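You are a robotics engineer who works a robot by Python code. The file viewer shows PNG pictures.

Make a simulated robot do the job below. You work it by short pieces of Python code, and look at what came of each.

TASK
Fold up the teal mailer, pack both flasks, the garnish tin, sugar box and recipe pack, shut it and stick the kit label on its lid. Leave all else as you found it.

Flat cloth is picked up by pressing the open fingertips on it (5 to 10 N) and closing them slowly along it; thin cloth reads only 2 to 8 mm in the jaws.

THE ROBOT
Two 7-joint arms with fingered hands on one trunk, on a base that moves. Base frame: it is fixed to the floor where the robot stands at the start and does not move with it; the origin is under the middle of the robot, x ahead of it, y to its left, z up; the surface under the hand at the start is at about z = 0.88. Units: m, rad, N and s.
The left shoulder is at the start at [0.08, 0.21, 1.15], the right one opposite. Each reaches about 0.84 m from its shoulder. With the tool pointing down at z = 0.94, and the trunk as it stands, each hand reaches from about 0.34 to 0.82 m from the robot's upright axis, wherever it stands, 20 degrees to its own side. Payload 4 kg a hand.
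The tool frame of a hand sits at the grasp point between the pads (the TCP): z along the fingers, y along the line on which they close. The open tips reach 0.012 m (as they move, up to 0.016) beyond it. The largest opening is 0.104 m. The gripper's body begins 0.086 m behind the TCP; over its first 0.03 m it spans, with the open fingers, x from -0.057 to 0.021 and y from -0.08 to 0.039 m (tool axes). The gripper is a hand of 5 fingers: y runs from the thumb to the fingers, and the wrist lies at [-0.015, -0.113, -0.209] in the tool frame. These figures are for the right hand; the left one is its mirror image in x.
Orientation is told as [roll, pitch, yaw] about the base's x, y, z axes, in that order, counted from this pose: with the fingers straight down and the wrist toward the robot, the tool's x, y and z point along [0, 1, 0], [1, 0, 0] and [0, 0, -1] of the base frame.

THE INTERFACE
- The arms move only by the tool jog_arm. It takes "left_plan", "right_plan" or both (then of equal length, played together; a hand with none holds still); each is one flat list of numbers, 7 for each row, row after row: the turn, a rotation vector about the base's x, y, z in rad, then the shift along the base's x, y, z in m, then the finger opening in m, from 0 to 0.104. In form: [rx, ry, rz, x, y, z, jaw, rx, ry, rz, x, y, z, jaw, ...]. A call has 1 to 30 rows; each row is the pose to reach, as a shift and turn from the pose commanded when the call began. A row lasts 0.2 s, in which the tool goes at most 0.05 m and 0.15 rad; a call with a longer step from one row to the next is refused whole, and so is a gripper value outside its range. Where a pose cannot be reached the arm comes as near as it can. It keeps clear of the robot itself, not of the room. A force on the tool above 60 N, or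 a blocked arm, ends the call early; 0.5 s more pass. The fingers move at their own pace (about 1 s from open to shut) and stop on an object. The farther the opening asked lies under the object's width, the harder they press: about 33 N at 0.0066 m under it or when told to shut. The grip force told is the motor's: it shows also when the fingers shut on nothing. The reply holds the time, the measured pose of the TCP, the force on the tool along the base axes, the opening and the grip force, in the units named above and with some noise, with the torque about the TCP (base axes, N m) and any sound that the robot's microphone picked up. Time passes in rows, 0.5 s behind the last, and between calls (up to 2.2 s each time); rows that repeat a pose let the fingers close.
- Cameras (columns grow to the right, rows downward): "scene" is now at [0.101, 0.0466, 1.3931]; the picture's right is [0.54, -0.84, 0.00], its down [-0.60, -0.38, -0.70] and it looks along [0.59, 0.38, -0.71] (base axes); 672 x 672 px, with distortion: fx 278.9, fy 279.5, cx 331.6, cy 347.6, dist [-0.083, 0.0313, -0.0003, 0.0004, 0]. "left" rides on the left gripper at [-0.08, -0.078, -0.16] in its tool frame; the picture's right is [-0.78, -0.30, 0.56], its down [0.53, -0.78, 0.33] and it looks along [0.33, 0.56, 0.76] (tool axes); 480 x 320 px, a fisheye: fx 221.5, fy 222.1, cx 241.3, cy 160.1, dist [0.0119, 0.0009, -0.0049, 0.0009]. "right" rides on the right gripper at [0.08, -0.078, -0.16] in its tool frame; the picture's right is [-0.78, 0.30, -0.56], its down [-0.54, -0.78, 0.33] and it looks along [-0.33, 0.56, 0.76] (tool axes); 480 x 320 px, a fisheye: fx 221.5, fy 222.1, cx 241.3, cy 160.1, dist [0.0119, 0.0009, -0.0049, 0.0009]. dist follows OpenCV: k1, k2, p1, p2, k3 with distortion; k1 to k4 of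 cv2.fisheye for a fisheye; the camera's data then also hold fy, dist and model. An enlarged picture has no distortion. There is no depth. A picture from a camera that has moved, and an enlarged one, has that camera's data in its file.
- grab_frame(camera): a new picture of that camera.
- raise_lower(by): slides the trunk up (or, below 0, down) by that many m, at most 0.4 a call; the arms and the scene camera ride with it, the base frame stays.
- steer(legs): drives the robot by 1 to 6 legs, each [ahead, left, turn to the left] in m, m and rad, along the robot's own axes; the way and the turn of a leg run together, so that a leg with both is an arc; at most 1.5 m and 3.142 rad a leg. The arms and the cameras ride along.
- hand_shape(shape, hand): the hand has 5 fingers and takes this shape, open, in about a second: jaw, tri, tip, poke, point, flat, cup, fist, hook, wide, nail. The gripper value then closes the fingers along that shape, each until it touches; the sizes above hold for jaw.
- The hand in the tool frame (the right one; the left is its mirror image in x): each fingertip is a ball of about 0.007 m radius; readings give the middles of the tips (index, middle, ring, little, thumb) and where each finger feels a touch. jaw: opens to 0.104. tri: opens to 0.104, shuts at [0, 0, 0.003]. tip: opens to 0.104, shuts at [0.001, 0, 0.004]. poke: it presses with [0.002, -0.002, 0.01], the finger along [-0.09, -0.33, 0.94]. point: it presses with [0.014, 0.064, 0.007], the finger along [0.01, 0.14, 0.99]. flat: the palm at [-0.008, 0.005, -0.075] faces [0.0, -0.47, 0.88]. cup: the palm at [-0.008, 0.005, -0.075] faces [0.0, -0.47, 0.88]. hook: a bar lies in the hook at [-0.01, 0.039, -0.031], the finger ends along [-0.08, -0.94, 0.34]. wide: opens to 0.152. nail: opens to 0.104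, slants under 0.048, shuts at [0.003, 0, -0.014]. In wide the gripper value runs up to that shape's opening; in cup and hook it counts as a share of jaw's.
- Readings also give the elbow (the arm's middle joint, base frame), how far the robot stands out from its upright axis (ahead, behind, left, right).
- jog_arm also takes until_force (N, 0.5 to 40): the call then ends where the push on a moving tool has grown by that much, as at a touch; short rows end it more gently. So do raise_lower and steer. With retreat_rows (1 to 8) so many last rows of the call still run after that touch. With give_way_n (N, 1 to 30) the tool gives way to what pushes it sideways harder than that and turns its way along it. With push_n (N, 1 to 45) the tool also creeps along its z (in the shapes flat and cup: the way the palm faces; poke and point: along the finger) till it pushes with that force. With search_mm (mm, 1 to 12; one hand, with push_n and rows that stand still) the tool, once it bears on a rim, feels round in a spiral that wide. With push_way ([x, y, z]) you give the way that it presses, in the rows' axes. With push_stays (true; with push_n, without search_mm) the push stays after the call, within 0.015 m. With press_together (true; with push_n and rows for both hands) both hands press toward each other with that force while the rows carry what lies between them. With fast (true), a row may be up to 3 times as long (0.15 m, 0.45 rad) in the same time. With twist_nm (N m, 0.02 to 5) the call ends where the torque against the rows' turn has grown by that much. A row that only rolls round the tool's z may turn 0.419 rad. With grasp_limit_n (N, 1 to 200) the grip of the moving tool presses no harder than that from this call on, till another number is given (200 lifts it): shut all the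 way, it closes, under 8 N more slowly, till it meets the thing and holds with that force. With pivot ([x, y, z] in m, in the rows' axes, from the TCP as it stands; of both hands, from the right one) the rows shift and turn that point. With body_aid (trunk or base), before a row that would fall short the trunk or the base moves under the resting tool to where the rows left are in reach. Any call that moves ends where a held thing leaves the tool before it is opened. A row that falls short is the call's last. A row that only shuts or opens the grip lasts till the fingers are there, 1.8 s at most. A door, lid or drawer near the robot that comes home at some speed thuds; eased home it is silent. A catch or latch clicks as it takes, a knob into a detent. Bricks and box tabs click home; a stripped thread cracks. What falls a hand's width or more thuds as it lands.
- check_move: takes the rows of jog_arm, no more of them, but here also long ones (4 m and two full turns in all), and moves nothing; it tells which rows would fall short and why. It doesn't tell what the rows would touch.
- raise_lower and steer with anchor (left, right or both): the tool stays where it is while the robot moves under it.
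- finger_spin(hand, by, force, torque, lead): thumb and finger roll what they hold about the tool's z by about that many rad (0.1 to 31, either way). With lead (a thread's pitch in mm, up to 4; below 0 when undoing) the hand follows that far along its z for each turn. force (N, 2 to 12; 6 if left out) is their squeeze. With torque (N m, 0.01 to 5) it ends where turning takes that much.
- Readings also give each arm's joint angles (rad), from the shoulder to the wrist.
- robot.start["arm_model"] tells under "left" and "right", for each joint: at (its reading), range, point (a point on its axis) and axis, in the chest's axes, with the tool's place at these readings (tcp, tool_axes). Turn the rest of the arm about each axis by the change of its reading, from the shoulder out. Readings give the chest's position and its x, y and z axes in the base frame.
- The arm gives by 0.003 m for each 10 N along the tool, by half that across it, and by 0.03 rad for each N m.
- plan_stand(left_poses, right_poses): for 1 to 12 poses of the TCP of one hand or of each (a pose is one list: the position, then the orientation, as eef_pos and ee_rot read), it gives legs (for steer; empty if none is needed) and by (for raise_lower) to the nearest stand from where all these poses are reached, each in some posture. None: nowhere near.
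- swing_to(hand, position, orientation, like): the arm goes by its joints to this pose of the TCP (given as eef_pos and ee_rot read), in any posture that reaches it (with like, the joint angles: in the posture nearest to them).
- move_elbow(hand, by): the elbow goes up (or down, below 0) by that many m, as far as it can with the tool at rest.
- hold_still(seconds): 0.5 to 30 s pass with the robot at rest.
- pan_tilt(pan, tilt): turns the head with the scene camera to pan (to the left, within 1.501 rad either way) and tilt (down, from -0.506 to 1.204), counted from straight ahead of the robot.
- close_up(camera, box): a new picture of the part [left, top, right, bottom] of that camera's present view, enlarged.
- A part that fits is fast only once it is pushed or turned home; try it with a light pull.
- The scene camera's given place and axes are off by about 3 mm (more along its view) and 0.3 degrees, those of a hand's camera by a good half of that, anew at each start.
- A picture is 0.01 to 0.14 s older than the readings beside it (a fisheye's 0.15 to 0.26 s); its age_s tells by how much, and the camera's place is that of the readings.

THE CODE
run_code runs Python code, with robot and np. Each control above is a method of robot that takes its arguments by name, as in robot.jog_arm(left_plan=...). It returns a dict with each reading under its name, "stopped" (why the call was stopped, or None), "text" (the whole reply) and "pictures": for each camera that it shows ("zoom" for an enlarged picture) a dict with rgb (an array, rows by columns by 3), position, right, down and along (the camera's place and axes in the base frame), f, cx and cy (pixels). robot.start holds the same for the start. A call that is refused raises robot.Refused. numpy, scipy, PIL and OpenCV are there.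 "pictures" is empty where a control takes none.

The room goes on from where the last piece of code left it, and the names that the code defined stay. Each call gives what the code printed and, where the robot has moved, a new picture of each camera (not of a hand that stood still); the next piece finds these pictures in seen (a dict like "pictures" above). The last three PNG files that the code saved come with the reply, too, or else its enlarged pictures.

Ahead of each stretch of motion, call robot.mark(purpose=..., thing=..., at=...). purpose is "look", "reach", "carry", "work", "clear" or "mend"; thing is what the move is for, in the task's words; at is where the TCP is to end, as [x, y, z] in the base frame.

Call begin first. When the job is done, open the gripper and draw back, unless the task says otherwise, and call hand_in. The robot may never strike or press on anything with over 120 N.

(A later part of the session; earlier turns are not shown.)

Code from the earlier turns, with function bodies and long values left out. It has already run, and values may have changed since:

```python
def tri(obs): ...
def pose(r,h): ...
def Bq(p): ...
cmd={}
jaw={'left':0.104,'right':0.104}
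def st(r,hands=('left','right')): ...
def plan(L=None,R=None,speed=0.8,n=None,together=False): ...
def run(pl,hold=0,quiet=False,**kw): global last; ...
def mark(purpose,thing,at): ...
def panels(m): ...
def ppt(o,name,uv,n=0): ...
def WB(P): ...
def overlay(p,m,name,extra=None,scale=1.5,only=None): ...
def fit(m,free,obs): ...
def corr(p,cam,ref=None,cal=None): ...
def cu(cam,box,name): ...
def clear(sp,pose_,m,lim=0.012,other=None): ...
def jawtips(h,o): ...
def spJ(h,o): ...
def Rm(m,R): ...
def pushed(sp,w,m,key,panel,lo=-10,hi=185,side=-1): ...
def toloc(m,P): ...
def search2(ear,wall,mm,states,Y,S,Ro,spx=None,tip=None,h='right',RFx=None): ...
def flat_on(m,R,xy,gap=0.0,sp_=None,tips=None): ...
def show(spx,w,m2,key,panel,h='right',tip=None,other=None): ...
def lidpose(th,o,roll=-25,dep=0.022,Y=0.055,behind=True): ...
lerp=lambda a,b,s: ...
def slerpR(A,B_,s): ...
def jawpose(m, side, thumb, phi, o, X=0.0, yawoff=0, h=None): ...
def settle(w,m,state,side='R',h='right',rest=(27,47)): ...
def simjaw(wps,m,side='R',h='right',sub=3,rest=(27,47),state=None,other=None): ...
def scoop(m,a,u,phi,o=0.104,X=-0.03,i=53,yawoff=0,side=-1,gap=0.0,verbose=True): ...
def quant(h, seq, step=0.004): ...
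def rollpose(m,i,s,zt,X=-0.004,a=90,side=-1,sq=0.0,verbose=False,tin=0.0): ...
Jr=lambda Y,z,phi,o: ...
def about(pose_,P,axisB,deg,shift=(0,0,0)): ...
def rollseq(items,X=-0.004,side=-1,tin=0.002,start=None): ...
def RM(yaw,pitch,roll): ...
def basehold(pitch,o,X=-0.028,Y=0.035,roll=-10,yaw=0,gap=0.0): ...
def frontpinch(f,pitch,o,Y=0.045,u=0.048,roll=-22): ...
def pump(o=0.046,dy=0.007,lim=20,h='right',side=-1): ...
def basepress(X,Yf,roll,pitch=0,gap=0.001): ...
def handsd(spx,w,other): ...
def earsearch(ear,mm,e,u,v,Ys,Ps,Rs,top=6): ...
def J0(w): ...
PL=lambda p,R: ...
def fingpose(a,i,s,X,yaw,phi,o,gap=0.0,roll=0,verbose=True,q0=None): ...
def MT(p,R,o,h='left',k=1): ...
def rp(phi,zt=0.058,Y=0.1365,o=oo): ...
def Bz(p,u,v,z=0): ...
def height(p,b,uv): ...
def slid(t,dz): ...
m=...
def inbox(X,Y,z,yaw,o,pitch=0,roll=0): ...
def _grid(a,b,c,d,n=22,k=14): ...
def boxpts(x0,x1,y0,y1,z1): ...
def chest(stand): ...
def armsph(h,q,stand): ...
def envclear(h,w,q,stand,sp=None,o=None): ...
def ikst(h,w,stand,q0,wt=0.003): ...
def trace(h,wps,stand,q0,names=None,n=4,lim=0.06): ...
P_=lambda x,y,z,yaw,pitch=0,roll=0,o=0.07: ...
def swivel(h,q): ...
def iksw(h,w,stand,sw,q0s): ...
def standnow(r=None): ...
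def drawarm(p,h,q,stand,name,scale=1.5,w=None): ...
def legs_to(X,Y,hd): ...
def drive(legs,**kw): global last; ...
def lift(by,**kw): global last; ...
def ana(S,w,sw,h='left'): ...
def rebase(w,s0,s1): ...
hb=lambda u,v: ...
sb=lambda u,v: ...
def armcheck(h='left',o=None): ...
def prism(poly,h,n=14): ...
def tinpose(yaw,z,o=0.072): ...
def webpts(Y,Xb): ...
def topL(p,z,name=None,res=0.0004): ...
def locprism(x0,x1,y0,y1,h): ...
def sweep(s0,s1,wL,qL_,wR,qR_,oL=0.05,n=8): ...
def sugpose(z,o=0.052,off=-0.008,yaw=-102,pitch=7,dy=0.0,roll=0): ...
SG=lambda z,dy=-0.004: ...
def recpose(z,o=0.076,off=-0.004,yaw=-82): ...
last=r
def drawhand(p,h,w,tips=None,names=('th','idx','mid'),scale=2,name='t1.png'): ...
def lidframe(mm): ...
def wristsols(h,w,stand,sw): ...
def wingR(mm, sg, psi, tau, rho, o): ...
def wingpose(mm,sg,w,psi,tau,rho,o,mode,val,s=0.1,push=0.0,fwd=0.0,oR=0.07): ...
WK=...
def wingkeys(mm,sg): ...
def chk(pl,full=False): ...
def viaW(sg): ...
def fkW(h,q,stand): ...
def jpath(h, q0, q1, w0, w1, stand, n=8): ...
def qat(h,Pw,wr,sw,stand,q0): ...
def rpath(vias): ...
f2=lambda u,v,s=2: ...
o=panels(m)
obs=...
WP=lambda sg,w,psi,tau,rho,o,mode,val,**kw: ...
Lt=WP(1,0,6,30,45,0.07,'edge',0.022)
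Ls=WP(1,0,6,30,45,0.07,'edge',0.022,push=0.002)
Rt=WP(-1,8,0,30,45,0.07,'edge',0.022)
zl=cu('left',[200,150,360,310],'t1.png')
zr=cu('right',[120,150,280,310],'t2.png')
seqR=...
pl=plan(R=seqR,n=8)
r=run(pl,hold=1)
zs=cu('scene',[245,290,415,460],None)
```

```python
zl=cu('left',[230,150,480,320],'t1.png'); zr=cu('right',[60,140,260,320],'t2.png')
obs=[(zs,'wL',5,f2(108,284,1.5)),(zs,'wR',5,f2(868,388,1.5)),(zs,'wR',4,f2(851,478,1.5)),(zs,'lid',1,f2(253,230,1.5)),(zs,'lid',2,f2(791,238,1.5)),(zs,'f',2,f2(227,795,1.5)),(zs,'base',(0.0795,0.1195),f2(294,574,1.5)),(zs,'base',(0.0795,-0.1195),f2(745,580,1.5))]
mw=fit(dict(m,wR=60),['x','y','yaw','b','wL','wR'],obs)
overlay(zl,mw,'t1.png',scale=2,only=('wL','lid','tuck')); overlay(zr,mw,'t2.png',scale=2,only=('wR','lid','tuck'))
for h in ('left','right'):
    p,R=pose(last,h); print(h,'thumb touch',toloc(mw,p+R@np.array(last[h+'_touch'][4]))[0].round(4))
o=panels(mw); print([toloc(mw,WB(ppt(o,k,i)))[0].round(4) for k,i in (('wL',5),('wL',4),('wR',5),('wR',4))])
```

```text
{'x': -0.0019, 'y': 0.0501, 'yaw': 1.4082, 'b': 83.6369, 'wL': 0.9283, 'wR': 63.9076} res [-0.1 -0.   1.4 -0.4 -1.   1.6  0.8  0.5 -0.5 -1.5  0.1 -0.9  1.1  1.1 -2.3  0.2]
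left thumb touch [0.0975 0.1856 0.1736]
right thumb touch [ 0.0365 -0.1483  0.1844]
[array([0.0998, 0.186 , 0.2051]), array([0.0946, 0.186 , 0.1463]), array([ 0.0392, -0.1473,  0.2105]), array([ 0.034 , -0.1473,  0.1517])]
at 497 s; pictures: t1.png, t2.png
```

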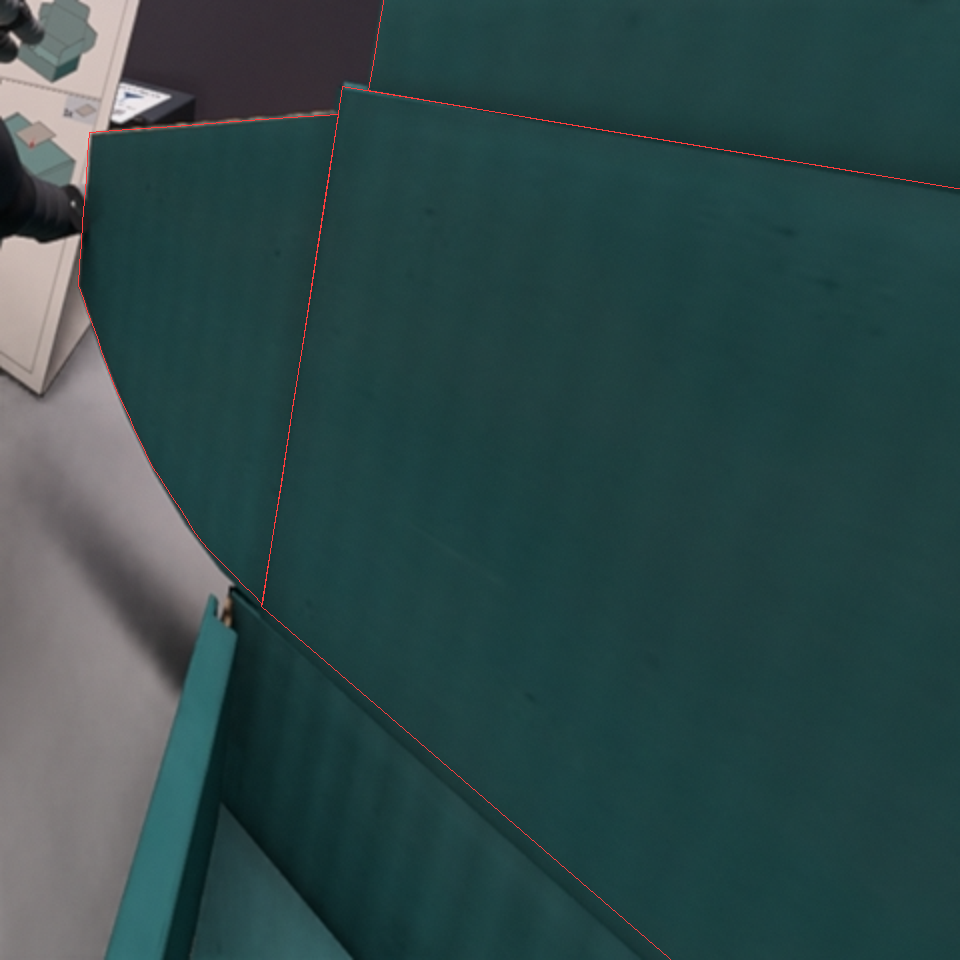

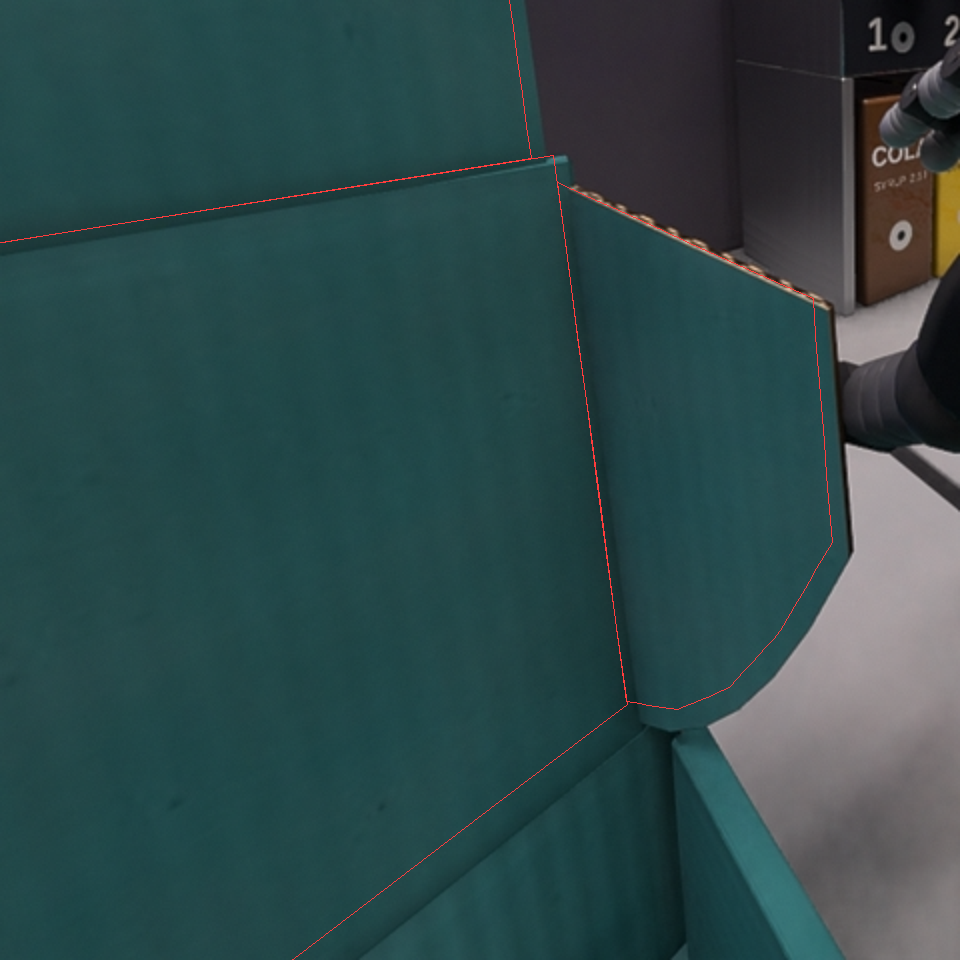

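```python
m.update(mw)
print(m)
import inspect
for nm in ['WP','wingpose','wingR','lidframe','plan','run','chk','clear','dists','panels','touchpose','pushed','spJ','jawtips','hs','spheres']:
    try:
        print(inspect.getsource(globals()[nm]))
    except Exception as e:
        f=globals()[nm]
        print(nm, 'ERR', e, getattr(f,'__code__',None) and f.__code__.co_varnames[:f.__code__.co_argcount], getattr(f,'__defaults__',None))
zs=cu('scene',[245,290,415,460],None); overlay(zs,m,'o1.png')
```

```text
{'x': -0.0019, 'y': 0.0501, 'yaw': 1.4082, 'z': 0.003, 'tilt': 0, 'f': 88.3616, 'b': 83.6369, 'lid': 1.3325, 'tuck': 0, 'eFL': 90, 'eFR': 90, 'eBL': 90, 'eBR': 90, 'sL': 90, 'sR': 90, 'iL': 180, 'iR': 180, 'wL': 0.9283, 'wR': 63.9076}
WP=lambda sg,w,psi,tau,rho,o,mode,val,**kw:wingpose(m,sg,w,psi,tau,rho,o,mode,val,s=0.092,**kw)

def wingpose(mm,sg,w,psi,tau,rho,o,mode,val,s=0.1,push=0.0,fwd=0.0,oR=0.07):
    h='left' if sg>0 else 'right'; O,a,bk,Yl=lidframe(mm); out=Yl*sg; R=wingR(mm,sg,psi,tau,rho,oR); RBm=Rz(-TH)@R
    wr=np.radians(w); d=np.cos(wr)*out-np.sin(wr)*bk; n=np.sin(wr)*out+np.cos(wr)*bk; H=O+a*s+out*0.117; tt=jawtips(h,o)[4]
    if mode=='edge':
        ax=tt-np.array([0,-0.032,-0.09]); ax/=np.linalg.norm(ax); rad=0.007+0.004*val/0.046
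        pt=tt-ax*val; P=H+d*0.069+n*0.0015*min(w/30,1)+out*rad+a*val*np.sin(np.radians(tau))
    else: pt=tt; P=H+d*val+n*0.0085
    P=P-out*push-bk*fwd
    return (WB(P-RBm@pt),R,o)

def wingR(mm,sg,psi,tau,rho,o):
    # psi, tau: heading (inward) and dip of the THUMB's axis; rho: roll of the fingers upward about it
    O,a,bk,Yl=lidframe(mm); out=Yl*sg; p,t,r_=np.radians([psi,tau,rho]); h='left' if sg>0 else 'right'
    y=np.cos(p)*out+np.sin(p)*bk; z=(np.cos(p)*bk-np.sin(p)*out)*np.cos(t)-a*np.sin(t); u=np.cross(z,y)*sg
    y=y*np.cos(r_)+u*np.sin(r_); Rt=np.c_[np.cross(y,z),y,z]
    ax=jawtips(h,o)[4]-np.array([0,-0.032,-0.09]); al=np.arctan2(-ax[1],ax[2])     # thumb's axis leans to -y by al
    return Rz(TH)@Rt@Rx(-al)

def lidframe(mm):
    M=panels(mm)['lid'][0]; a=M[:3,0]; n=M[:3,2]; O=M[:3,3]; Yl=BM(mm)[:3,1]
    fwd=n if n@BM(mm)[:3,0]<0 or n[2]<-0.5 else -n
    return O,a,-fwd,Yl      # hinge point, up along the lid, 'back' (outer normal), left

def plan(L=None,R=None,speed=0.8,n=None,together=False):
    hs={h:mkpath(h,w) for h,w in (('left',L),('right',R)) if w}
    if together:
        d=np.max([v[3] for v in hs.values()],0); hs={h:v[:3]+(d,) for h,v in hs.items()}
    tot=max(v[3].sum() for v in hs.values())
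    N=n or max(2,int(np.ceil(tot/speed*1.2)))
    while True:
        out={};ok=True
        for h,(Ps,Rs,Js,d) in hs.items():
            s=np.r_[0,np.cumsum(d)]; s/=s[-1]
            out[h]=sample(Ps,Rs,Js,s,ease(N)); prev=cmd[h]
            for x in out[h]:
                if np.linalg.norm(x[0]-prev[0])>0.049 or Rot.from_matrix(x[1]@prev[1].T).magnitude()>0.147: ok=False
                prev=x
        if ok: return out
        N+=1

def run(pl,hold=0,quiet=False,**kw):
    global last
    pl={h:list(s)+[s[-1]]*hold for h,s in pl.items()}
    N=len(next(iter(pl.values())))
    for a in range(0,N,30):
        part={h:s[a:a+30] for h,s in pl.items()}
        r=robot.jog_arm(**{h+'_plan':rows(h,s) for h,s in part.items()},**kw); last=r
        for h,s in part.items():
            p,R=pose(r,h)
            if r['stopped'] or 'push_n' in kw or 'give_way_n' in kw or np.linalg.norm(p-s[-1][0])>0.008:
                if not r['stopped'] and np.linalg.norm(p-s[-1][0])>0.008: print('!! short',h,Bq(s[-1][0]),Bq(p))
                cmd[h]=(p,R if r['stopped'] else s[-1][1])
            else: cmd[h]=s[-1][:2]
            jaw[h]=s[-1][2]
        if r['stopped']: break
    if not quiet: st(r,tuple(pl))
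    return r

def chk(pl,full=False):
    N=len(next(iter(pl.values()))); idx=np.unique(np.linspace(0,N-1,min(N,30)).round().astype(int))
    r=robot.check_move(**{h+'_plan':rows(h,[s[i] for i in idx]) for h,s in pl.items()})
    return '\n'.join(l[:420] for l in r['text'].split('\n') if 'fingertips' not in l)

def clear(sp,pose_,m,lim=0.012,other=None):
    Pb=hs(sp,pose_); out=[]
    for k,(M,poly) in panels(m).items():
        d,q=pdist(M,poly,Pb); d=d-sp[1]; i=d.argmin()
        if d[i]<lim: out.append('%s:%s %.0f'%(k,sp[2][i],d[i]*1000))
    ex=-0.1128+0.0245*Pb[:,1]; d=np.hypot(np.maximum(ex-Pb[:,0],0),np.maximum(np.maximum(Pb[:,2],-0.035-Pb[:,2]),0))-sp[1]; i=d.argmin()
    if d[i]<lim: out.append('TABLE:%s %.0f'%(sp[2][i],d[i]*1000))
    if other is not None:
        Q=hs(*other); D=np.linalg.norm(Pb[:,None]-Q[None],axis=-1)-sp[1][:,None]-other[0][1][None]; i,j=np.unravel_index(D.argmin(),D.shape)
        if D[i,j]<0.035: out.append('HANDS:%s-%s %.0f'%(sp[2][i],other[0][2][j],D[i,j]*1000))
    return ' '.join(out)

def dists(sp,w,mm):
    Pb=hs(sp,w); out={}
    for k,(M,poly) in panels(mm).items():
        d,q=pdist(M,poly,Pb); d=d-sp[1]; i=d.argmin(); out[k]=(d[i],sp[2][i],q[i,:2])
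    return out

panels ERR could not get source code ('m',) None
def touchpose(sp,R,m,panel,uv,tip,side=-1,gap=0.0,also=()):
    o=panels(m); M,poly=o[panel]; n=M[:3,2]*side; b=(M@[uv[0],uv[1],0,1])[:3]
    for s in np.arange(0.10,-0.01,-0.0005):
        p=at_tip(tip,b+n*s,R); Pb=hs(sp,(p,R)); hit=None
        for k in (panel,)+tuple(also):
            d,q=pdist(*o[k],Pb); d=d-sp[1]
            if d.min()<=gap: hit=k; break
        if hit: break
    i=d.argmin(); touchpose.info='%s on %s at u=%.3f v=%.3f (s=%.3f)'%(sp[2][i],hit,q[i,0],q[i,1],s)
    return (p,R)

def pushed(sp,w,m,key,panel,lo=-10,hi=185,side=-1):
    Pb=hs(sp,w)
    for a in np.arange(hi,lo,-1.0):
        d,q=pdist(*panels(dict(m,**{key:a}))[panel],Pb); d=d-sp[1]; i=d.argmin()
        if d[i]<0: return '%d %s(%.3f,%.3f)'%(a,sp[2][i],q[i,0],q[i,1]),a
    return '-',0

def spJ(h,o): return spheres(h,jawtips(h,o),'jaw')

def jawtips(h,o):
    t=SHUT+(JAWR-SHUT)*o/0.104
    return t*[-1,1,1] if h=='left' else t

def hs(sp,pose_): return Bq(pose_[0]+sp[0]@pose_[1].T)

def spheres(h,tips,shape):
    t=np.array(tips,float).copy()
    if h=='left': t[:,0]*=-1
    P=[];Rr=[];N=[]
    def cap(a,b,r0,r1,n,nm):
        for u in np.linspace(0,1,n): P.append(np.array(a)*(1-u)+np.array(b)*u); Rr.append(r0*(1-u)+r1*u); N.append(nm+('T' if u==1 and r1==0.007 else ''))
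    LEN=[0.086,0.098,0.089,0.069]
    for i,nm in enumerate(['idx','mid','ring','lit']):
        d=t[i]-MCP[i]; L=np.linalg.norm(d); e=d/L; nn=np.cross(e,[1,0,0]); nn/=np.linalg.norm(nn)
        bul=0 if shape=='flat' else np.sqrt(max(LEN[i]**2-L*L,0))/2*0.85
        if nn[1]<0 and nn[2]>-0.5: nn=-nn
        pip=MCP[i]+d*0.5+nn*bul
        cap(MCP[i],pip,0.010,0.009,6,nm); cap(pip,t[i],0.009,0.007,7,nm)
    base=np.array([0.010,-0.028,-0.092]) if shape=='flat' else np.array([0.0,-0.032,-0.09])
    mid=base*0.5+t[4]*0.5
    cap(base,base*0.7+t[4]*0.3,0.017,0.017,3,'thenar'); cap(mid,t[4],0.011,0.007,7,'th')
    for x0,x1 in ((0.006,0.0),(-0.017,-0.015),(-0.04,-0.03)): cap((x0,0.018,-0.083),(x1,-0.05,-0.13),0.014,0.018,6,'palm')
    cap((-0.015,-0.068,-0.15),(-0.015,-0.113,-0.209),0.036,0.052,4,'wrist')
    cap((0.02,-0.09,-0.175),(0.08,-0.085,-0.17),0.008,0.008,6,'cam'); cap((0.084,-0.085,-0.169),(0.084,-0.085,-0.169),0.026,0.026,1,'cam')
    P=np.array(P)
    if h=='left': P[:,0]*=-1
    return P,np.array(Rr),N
at 497 s; pictures: o1.png
```

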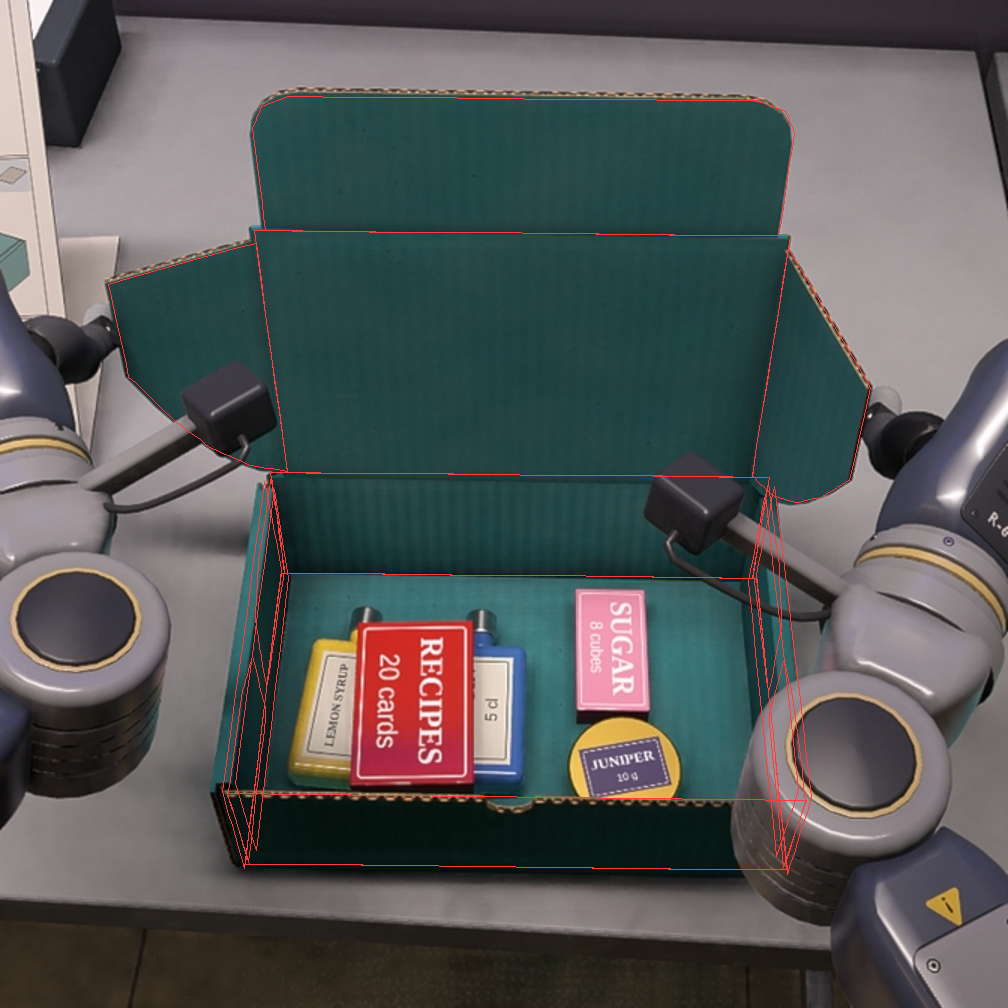

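```python
print(WK)
st(last,('left','right'))
print(Bq(cmd['right'][0]),Bq(cmd['left'][0]))
keysR=[(68,3,30,42,0.07,'edge',0.022,dict(push=.001)),(86,22,32,32,0.07,'face',0.052,{}),(95,50,33,18,0.066,'face',0.048,{}),(103,78,32,5,0.056,'face',0.045,{}),(115,93,30,0,0.042,'face',0.045,{}),(135,93,30,0,0.034,'face',0.045,{}),(163,93,30,0,0.0165,'face',0.045,{})]
wR=[WP(-1,*k[:7],**k[7]) for k in keysR]
Lp=(cmd['left'][0],cmd['left'][1])
for k,w in zip(keysR,wR):
    mm=dict(m,wR=k[0]); print(k[0],np.round(Bq(w[0]),3),clear(spJ('right',w[2]),w[:2],mm,other=(spJ('left',0.07),Lp)))
pl=plan(R=wR,speed=0.7); print(len(pl['right']))
for w in pl['right']:
    print(np.round(Bq(w[0]),3),round(w[2],3),pushed(spJ('right',w[2]),w[:2],m,'wR','wR')[0], clear(spJ('right',w[2]),w[:2],dict(m,wR=170),lim=0.008))
print(chk(pl))
```

```text
[(0, 0, 30, 45, 0.07, 'edge', 0.022, {'push': -0.012, 'fwd': -0.004}), (0, 0, 30, 45, 0.07, 'edge', 0.022, {}), (0, 0, 30, 45, 0.07, 'edge', 0.022, {'push': 0.005, 'fwd': 0.009}), (25, 0, 30, 45, 0.07, 'edge', 0.022, {'push': 0.005, 'fwd': 0.004}), (45, 0, 30, 45, 0.07, 'edge', 0.022, {'push': 0.002}), (68, 3, 30, 42, 0.07, 'edge', 0.022, {'push': 0.001}), (86, 22, 32, 32, 0.07, 'face', 0.052, {}), (95, 50, 33, 18, 0.066, 'face', 0.048, {}), (103, 78, 32, 5, 0.056, 'face', 0.045, {}), (115, 93, 30, 0, 0.042, 'face', 0.045, {}), (135, 93, 30, 0, 0.034, 'face', 0.045, {}), (163, 93, 30, 0, 0.0165, 'face', 0.045, {})]
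left B [0.117  0.2785 0.2006] roll,-pitch,yaw [-50.4 -40.1  63.2] F [0.5 0.1 0. ] T [0.04 0.   0.03] open 0.0694 grip 0.0 q [ 0.82  0.72 -1.73  1.4  -0.94 -1.17  2.45]
right B [ 0.0736 -0.1412  0.205 ] roll,-pitch,yaw [ 50.5 -40.5 -65.5] F [ 0.4 -1.4  0.2] T [-0.06 -0.03  0.03] open 0.0711 grip 0.0 q [ 0.73  0.13 -1.18  1.54 -1.45 -0.96  2.19]
  > left_touch: [-, -, -, -, [-0.0065, -0.052, -0.0117]]
  > right_touch: [-, -, -, -, [0.0082, -0.053, -0.0249]]
  > right joints allow a turn about the tool's z of: [4.712, -0.698]
[ 0.0723 -0.141   0.2048] [0.1158 0.2799 0.2011]
68 [ 0.068 -0.13   0.204] wR:th -2
86 [ 0.069 -0.109  0.199] wR:thT -2
95 [ 0.082 -0.093  0.189] wR:thT -1
103 [ 0.088 -0.074  0.18 ] wR:thT -1
115 [ 0.083 -0.057  0.178] lid:idxT 2 wR:thT -1
135 [ 0.085 -0.043  0.177] lid:idxT 1 wR:thT -1
163 [ 0.093 -0.027  0.176] lid:idxT 0 wR:thT -1
18
[ 0.069 -0.133  0.205] 0.07 67 th(0.073,0.103) 
[ 0.068 -0.126  0.204] 0.07 73 th(0.072,0.104) 
[ 0.068 -0.119  0.203] 0.07 78 th(0.072,0.104) 
[ 0.068 -0.112  0.2  ] 0.07 83 thT(0.052,0.092) 
[ 0.07  -0.107  0.198] 0.07 89 thT(0.052,0.092) 
[ 0.073 -0.103  0.196] 0.069 92 thT(0.051,0.092) 
[ 0.077 -0.1    0.193] 0.068 93 thT(0.049,0.092) 
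[ 0.08  -0.096  0.191] 0.067 95 thT(0.048,0.092) 
[ 0.083 -0.092  0.189] 0.065 97 thT(0.048,0.092) 
[ 0.084 -0.088  0.186] 0.063 98 thT(0.047,0.092) 
[ 0.085 -0.083  0.184] 0.061 100 thT(0.047,0.092) 
[ 0.087 -0.079  0.182] 0.058 102 thT(0.046,0.092) 
[ 0.088 -0.074  0.18 ] 0.055 105 thT(0.044,0.092) 
[ 0.086 -0.068  0.179] 0.049 107 thT(0.044,0.092) 
[ 0.084 -0.06   0.178] 0.043 114 thT(0.045,0.092) lid:idxT 3 wR:midT 7
[ 0.086 -0.04   0.177] 0.032 140 thT(0.045,0.092) lid:idxT 1 wR:ringT 7
[ 0.091 -0.031  0.176] 0.022 157 thT(0.045,0.092) lid:idxT 1 wR:litT 6
[ 0.093 -0.027  0.176] 0.016 185 idxT(0.044,0.099) lid:idxT 0 wR:thT 4
every row is in reach
at 497 s; pictures: scene
```

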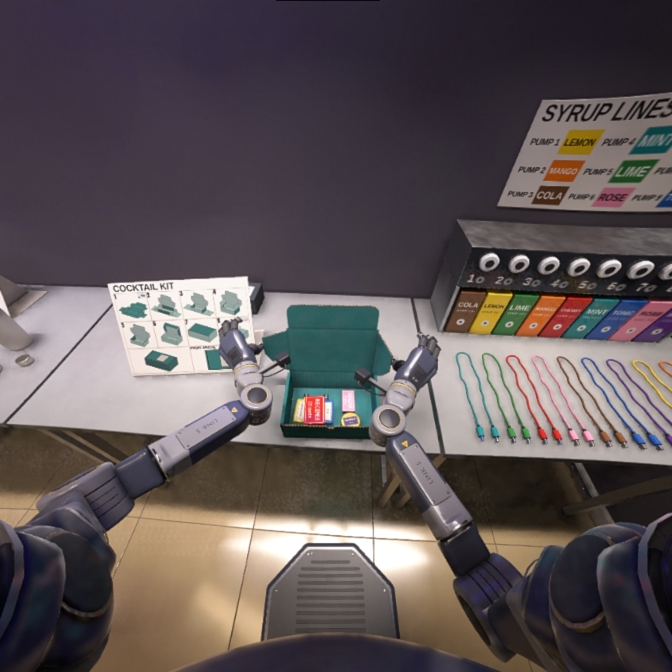

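```python
mark('work','right lid wing of the teal mailer',wR[-1][0])
pl=plan(R=wR[:4],speed=0.75); pl['right']=quant('right',pl['right']); print(len(pl['right']))
r=run(pl)
zs=cu('scene',[245,290,415,460],None); overlay(zs,dict(m,wR=103),'o1.png')
```

```text
13
right B [ 0.09   -0.0756  0.1805] roll,-pitch,yaw [ 57.   -3.  -13.6] F [ 0.8 -3.4 -0.9] T [-0.02 -0.05  0.1 ] open 0.061 grip 0.1 q [ 1.08  0.82 -1.6   1.44  1.2  -0.33  0.74]
  > left_touch: [-, -, -, -, [-0.0059, -0.0503, -0.0087]]
  > right_touch: [-, -, -, -, [0.0023, -0.0467, 0.011]]
  > right joints allow a turn about the tool's z of: [2.793, 0.0]
at 500 s; pictures: scene, right, o1.png
```

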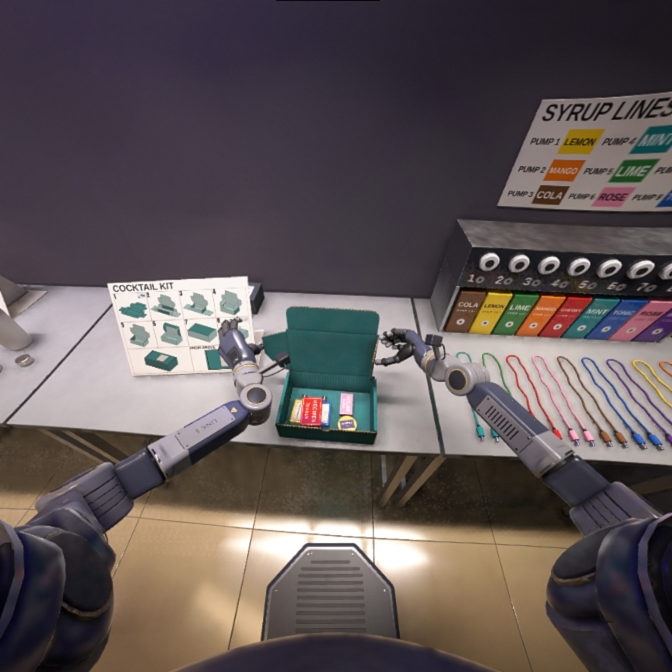

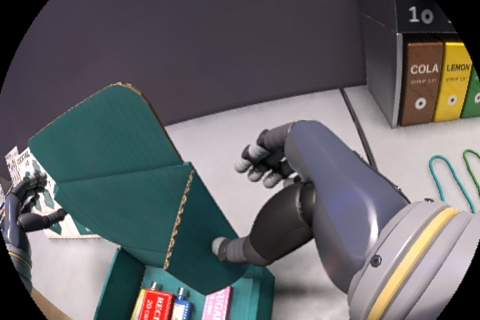

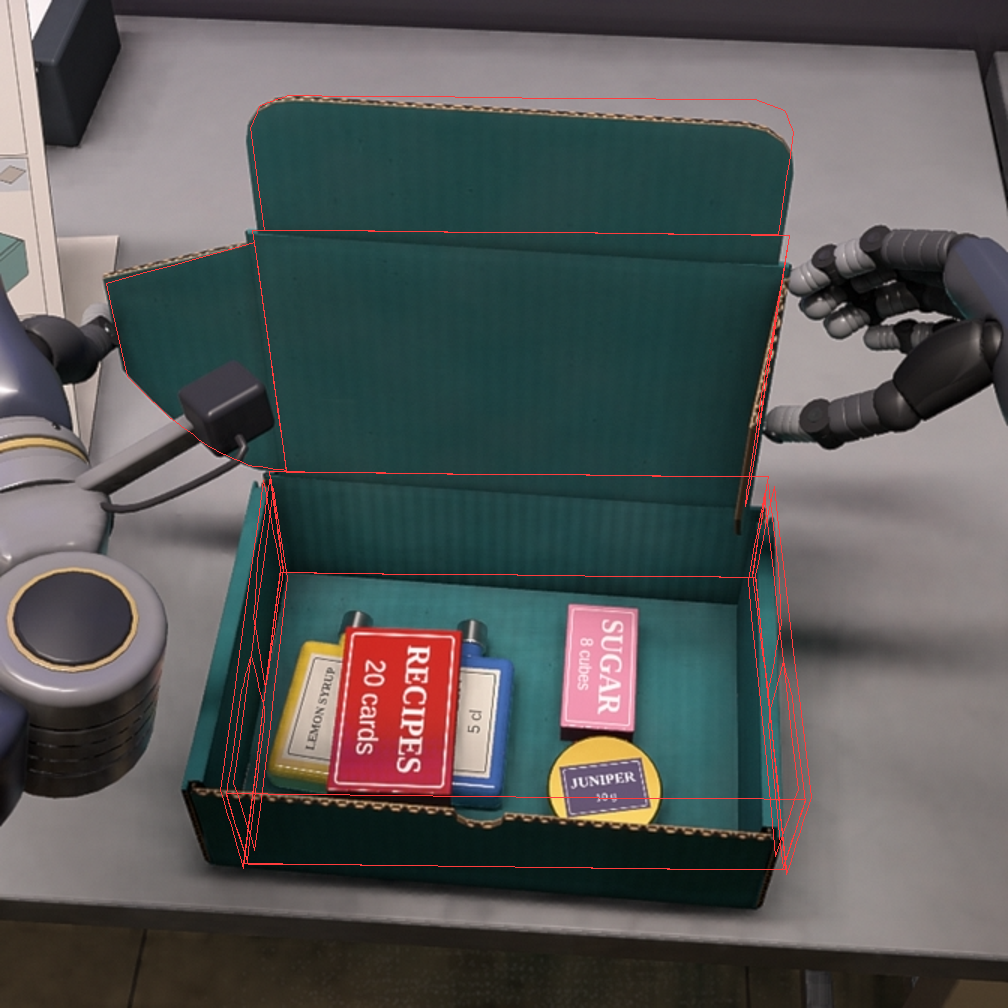

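```python
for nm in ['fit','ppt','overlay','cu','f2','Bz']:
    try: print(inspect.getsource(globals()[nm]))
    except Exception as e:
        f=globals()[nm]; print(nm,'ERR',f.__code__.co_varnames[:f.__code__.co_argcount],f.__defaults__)
for k,(M,poly) in panels(m).items(): print(k,np.round(poly,3).tolist())
print(zs['rgb'].shape)
```

```text
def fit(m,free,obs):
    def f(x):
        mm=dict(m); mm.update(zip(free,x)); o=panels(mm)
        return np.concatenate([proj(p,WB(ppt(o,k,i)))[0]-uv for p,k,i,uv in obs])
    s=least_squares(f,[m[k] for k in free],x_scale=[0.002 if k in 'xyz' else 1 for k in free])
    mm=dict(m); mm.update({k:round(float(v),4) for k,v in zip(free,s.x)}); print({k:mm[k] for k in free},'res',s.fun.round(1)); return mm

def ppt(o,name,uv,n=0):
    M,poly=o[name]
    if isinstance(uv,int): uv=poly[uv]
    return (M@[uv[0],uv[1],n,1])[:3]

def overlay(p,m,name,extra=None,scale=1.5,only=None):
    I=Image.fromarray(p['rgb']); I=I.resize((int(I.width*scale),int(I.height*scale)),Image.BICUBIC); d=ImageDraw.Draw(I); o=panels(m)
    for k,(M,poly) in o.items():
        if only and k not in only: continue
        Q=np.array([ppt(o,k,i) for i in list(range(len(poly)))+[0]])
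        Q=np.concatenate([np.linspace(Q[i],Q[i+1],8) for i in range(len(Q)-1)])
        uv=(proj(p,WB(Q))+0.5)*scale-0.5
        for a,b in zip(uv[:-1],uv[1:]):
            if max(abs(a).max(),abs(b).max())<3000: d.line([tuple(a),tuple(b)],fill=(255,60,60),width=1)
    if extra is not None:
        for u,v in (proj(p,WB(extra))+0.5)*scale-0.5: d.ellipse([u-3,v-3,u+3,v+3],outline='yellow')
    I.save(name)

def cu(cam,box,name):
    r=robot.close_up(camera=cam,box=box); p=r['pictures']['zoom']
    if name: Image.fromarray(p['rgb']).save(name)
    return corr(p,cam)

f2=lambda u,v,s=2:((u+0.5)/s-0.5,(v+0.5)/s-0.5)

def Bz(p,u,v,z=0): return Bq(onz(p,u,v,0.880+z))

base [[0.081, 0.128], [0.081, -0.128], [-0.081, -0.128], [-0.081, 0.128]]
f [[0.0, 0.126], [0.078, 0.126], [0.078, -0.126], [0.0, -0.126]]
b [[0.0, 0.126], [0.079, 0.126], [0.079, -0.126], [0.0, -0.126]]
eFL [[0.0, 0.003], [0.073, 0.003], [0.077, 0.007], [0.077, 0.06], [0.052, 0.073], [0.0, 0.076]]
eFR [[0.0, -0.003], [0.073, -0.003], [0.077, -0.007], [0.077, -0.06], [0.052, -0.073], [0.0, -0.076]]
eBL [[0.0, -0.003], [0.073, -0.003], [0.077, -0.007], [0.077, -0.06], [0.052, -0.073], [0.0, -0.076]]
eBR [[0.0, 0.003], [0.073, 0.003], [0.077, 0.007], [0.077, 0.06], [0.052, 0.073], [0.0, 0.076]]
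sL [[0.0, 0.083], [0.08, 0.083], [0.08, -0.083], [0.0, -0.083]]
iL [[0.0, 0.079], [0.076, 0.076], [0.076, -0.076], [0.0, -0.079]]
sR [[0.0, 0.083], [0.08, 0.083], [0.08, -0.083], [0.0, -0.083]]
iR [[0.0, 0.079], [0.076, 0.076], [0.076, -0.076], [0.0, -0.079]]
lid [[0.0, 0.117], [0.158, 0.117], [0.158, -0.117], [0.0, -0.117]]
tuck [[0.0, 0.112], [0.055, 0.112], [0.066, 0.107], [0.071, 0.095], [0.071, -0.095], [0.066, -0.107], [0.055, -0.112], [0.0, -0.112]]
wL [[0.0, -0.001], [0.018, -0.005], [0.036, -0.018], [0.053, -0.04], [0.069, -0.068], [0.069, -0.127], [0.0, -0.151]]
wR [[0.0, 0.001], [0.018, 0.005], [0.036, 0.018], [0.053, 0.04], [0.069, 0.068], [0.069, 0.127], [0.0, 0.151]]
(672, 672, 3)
at 500 s; pictures: none, as the robot has not moved
```

```python
F=lambda u,v:np.array(f2(u,v,1.5))
obs=[(zs,'lid',1,F(247,231)),(zs,'lid',2,F(791,265)),(zs,'f',2,F(189,789)),(zs,'f',1,F(777,838)),(zs,'wL',6,F(250,242)),(zs,'wL',5,F(104,276)),(zs,'wL',4,F(125,374)),(zs,'wR',5,F(752,424)),(zs,'wR',4,F(739,510)),(zs,'f',3,F(207,862)),(zs,'f',0,F(760,906))]
mw=fit(dict(m,wR=100),['x','y','yaw','f','b','wL','wR'],obs)
overlay(zs,mw,'o1.png')
zr=cu('right',[0,40,320,320],None) if False else seen['right']
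overlay(corr(seen['right'],'right'),mw,'o2.png',scale=2.5,only=['lid','tuck','wR','wL','b'])
```

```text
{'x': -0.0111, 'y': 0.0593, 'yaw': -2.6733, 'f': 88.938, 'b': 83.2933, 'wL': 2.5796, 'wR': 101.4517} res [ 1.7 -1.1 -1.8 -2.1  2.   1.4 -2.3 -0.9  0.7 -0.2 -0.1  1.3 -0.7 -1.6  0.3 -0.5 -1.1  4.5  6.5  0.9 -4.9  0.3]
at 500 s; pictures: o1.png, o2.png
```

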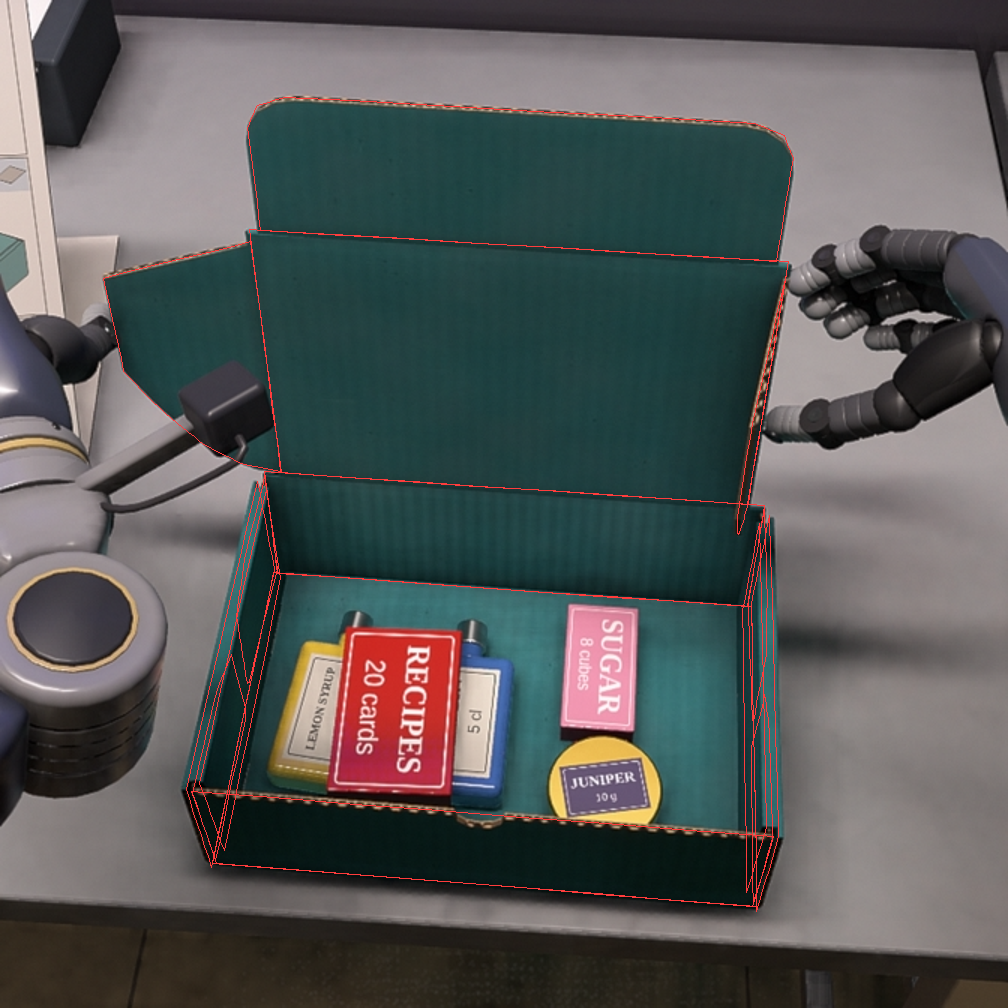

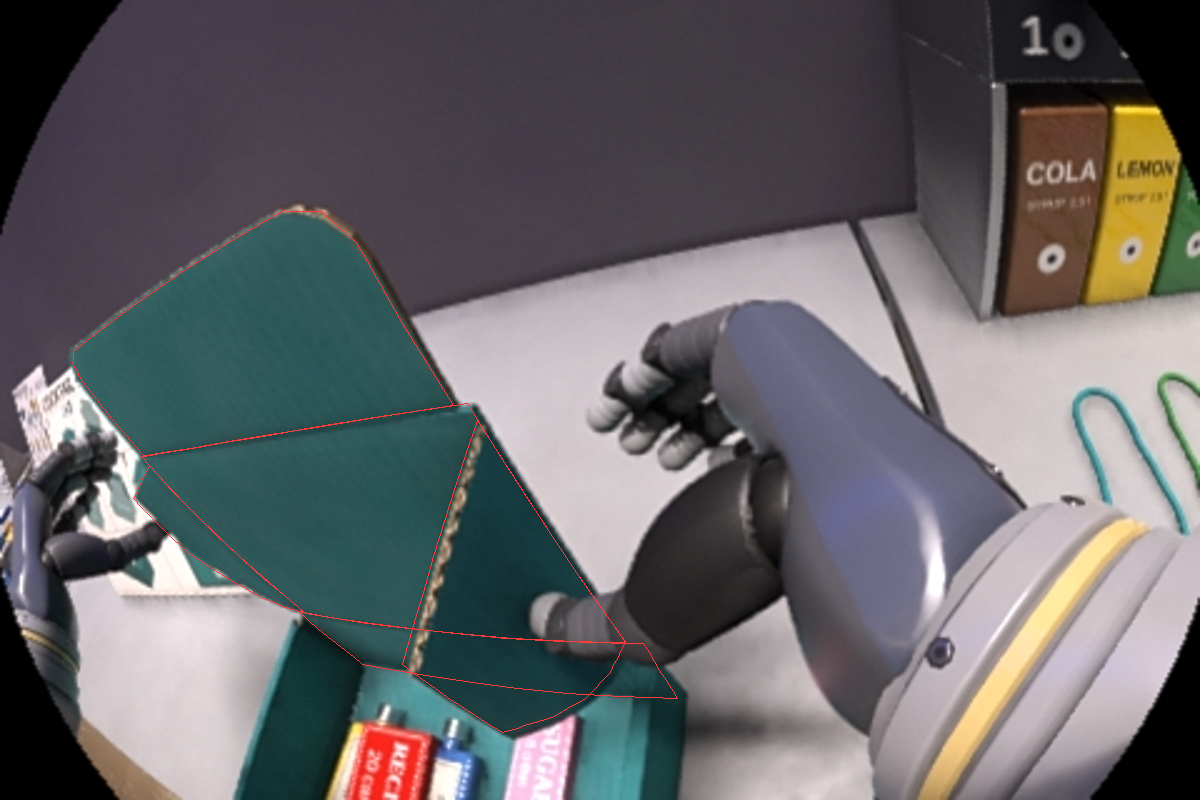

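```python
m.update(mw)
def touchB(h,r=None):
    r=r or last; p,R=pose(r,h); out={}
    for nm,t in zip(['idx','mid','ring','lit','th'],r[h+'_touch']):
        if isinstance(t,(list,tuple)) and len(t)==3: out[nm]=Bq(p+R@np.array(t,float))
    return out
def onp(P,panel,mm=None):
    M=panels(mm or m)[panel][0]; return (np.linalg.inv(M)@np.r_[P,1])[:3]
print(last['right_touch'],last['left_touch'],last['right_fingertips'])
for h,pn in (('right','wR'),('left','wL')):
    p,R=pose(last,h); T=Bq(p+np.array(last[h+'_fingertips'])@R.T)
    print(h,'thumb on',pn,onp(T[4],pn).round(4),'fingers on lid',[onp(t,'lid').round(4).tolist() for t in T[:4]])
    try: print({k:onp(v,pn).round(4) for k,v in touchB(h).items()})
    except Exception as e: print(e)
print(jaw)
```

```text
[None, None, None, None, [0.0023, -0.0467, 0.011]] [None, None, None, None, [-0.0059, -0.0503, -0.0087]] [[0.0065, 0.0362, 0.0042], [-0.0119, 0.0363, 0.0043], [-0.0271, 0.0367, -0.0001], [-0.043, 0.0388, -0.0126], [-0.0017, -0.0421, 0.0032]]
right thumb on wR [ 0.0311  0.0911 -0.0097] fingers on lid [[0.1086, -0.1299, -0.0437], [0.0932, -0.1398, -0.0442], [0.0828, -0.1518, -0.0438], [0.0763, -0.171, -0.0432]]
{'th': array([ 0.0356,  0.0897, -0.001 ])}
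left thumb on wL [ 0.0794 -0.0888 -0.0121] fingers on lid [[0.1491, 0.2506, -0.0323], [0.1393, 0.2635, -0.0268], [0.1324, 0.2759, -0.0186], [0.1287, 0.2871, -0.0021]]
{'th': array([ 0.0699, -0.0929, -0.0011])}
{'left': np.float64(0.07), 'right': 0.058793946642501524}
at 500 s; pictures: none, as the robot has not moved
```

```python
PL=touchB('left')['th']
def turned(mm,P,dy):
    c,s=np.cos(np.radians(dy)),np.sin(np.radians(dy)); v=np.array([mm['x'],mm['y']])-P[:2]
    v=P[:2]+np.array([c*v[0]-s*v[1],s*v[0]+c*v[1]]); return dict(mm,x=v[0],y=v[1],yaw=mm['yaw']+dy)
def keyR(w,dy,psi,u=0.032,gap=0.002,push=0.0015):
    mm=dict(turned(m,PL,dy),wR=w)
    for o in np.arange(0.0,0.075,0.0005):
        wp=wingpose(mm,-1,w,psi,30,0,o,'face',u,s=0.091,push=push)
        T=Bq(wp[0]+jawtips('right',o)@wp[1].T)
        if -onp(T[0],'lid',mm)[2]>=0.0085+gap: break
    return wp,mm
ks=[(115,1.2,86,0.014),(135,2.6,93,0.004),(155,3.4,93,0.002),(170,3.7,93,0.001)]
wR=[]
for w,dy,psi,g in ks:
    wp,mm=keyR(w,dy,psi,gap=g); wR.append(wp)
    T=Bq(wp[0]+jawtips('right',wp[2])@wp[1].T)
    print(w,np.round(Bq(wp[0]),4),round(wp[2],4),clear(spJ('right',wp[2]),wp[:2],mm),[onp(t,'lid',mm).round(3).tolist() for t in T])
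pl=plan(R=wR,n=10); print(len(pl['right'])); print(chk(pl))
for w in pl['right']: print(np.round(Bq(w[0]),4),round(w[2],4))
```

```text
115 [ 0.0837 -0.062   0.1755] 0.041 wR:thT -3 [[0.099, -0.115, -0.023], [0.084, -0.124, -0.022], [0.072, -0.135, -0.022], [0.066, -0.155, -0.019], [0.091, -0.11, 0.033]]
135 [ 0.0885 -0.0477  0.1754] 0.0265 lid:idxT 3 wR:thT -3 [[0.098, -0.097, -0.013], [0.083, -0.105, -0.013], [0.071, -0.117, -0.014], [0.065, -0.136, -0.014], [0.091, -0.099, 0.029]]
155 [ 0.0951 -0.0388  0.1749] 0.017 lid:idxT 1 wR:thT -2 [[0.098, -0.088, -0.011], [0.083, -0.096, -0.011], [0.071, -0.108, -0.012], [0.064, -0.127, -0.013], [0.091, -0.09, 0.021]]
170 [ 0.0997 -0.034   0.1744] 0.009 lid:idxT -0 wR:thT -2 [[0.097, -0.083, -0.01], [0.082, -0.091, -0.01], [0.07, -0.103, -0.011], [0.064, -0.121, -0.013], [0.091, -0.085, 0.014]]
10
every row is in reach
[ 0.0873 -0.0721  0.1792] 0.0556
[ 0.0848 -0.0677  0.1771] 0.0497
[ 0.0836 -0.0631  0.1756] 0.0428
[ 0.0845 -0.0592  0.1755] 0.0379
[ 0.0856 -0.0556  0.1754] 0.0338
[ 0.0871 -0.0515  0.1754] 0.0297
[ 0.0892 -0.0464  0.1753] 0.0249
[ 0.0944 -0.0396  0.175 ] 0.0179
[ 0.098  -0.0356  0.1746] 0.0121
[ 0.0997 -0.034   0.1744] 0.009
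at 500 s; pictures: scene
```

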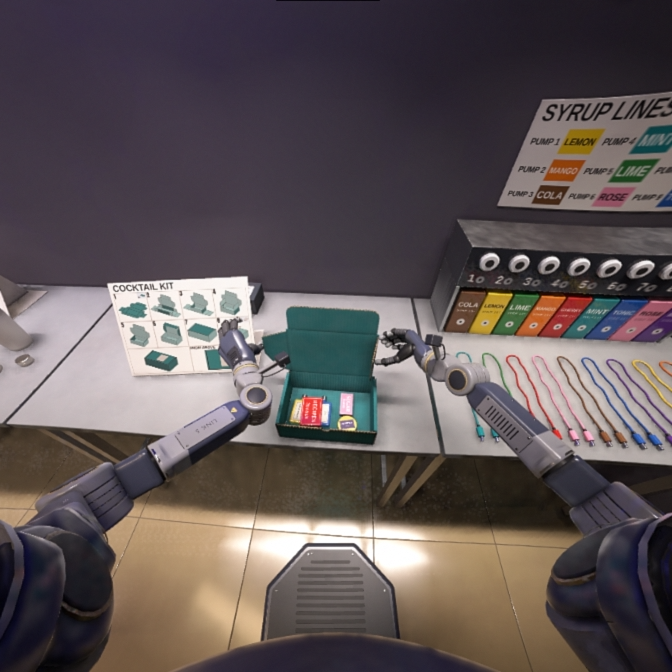

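```python
mark('work','right lid wing of the teal mailer',wR[-1][0])
pl=plan(R=wR[:3],n=9); pl['right']=quant('right',pl['right'])
r=run(pl,hold=1)
zs=cu('scene',[245,290,415,460],None); mt=dict(turned(m,PL,3.4),wR=155); overlay(zs,mt,'o1.png')
```

```text
right B [ 0.0974 -0.0406  0.1751] roll,-pitch,yaw [59.7  2.2 -2.3] F [-1.  -2.2  0.5] T [-0.01  0.04  0.02] open 0.0251 grip 5.7 q [ 0.88  0.85 -1.44  1.23  1.74 -0.52  0.25]
  > left_touch: [-, -, -, -, [-0.0055, -0.0503, -0.0067]]
  > right_touch: [[0.0061, 0.0113, 0.0038], -, [-0.0276, 0.0085, -0.0016], -, [0.0016, -0.0146, 0.0059]]
  > right joints allow a turn about the tool's z of: [0.0, -1.222]
at 503 s; pictures: scene, right, o1.png
```

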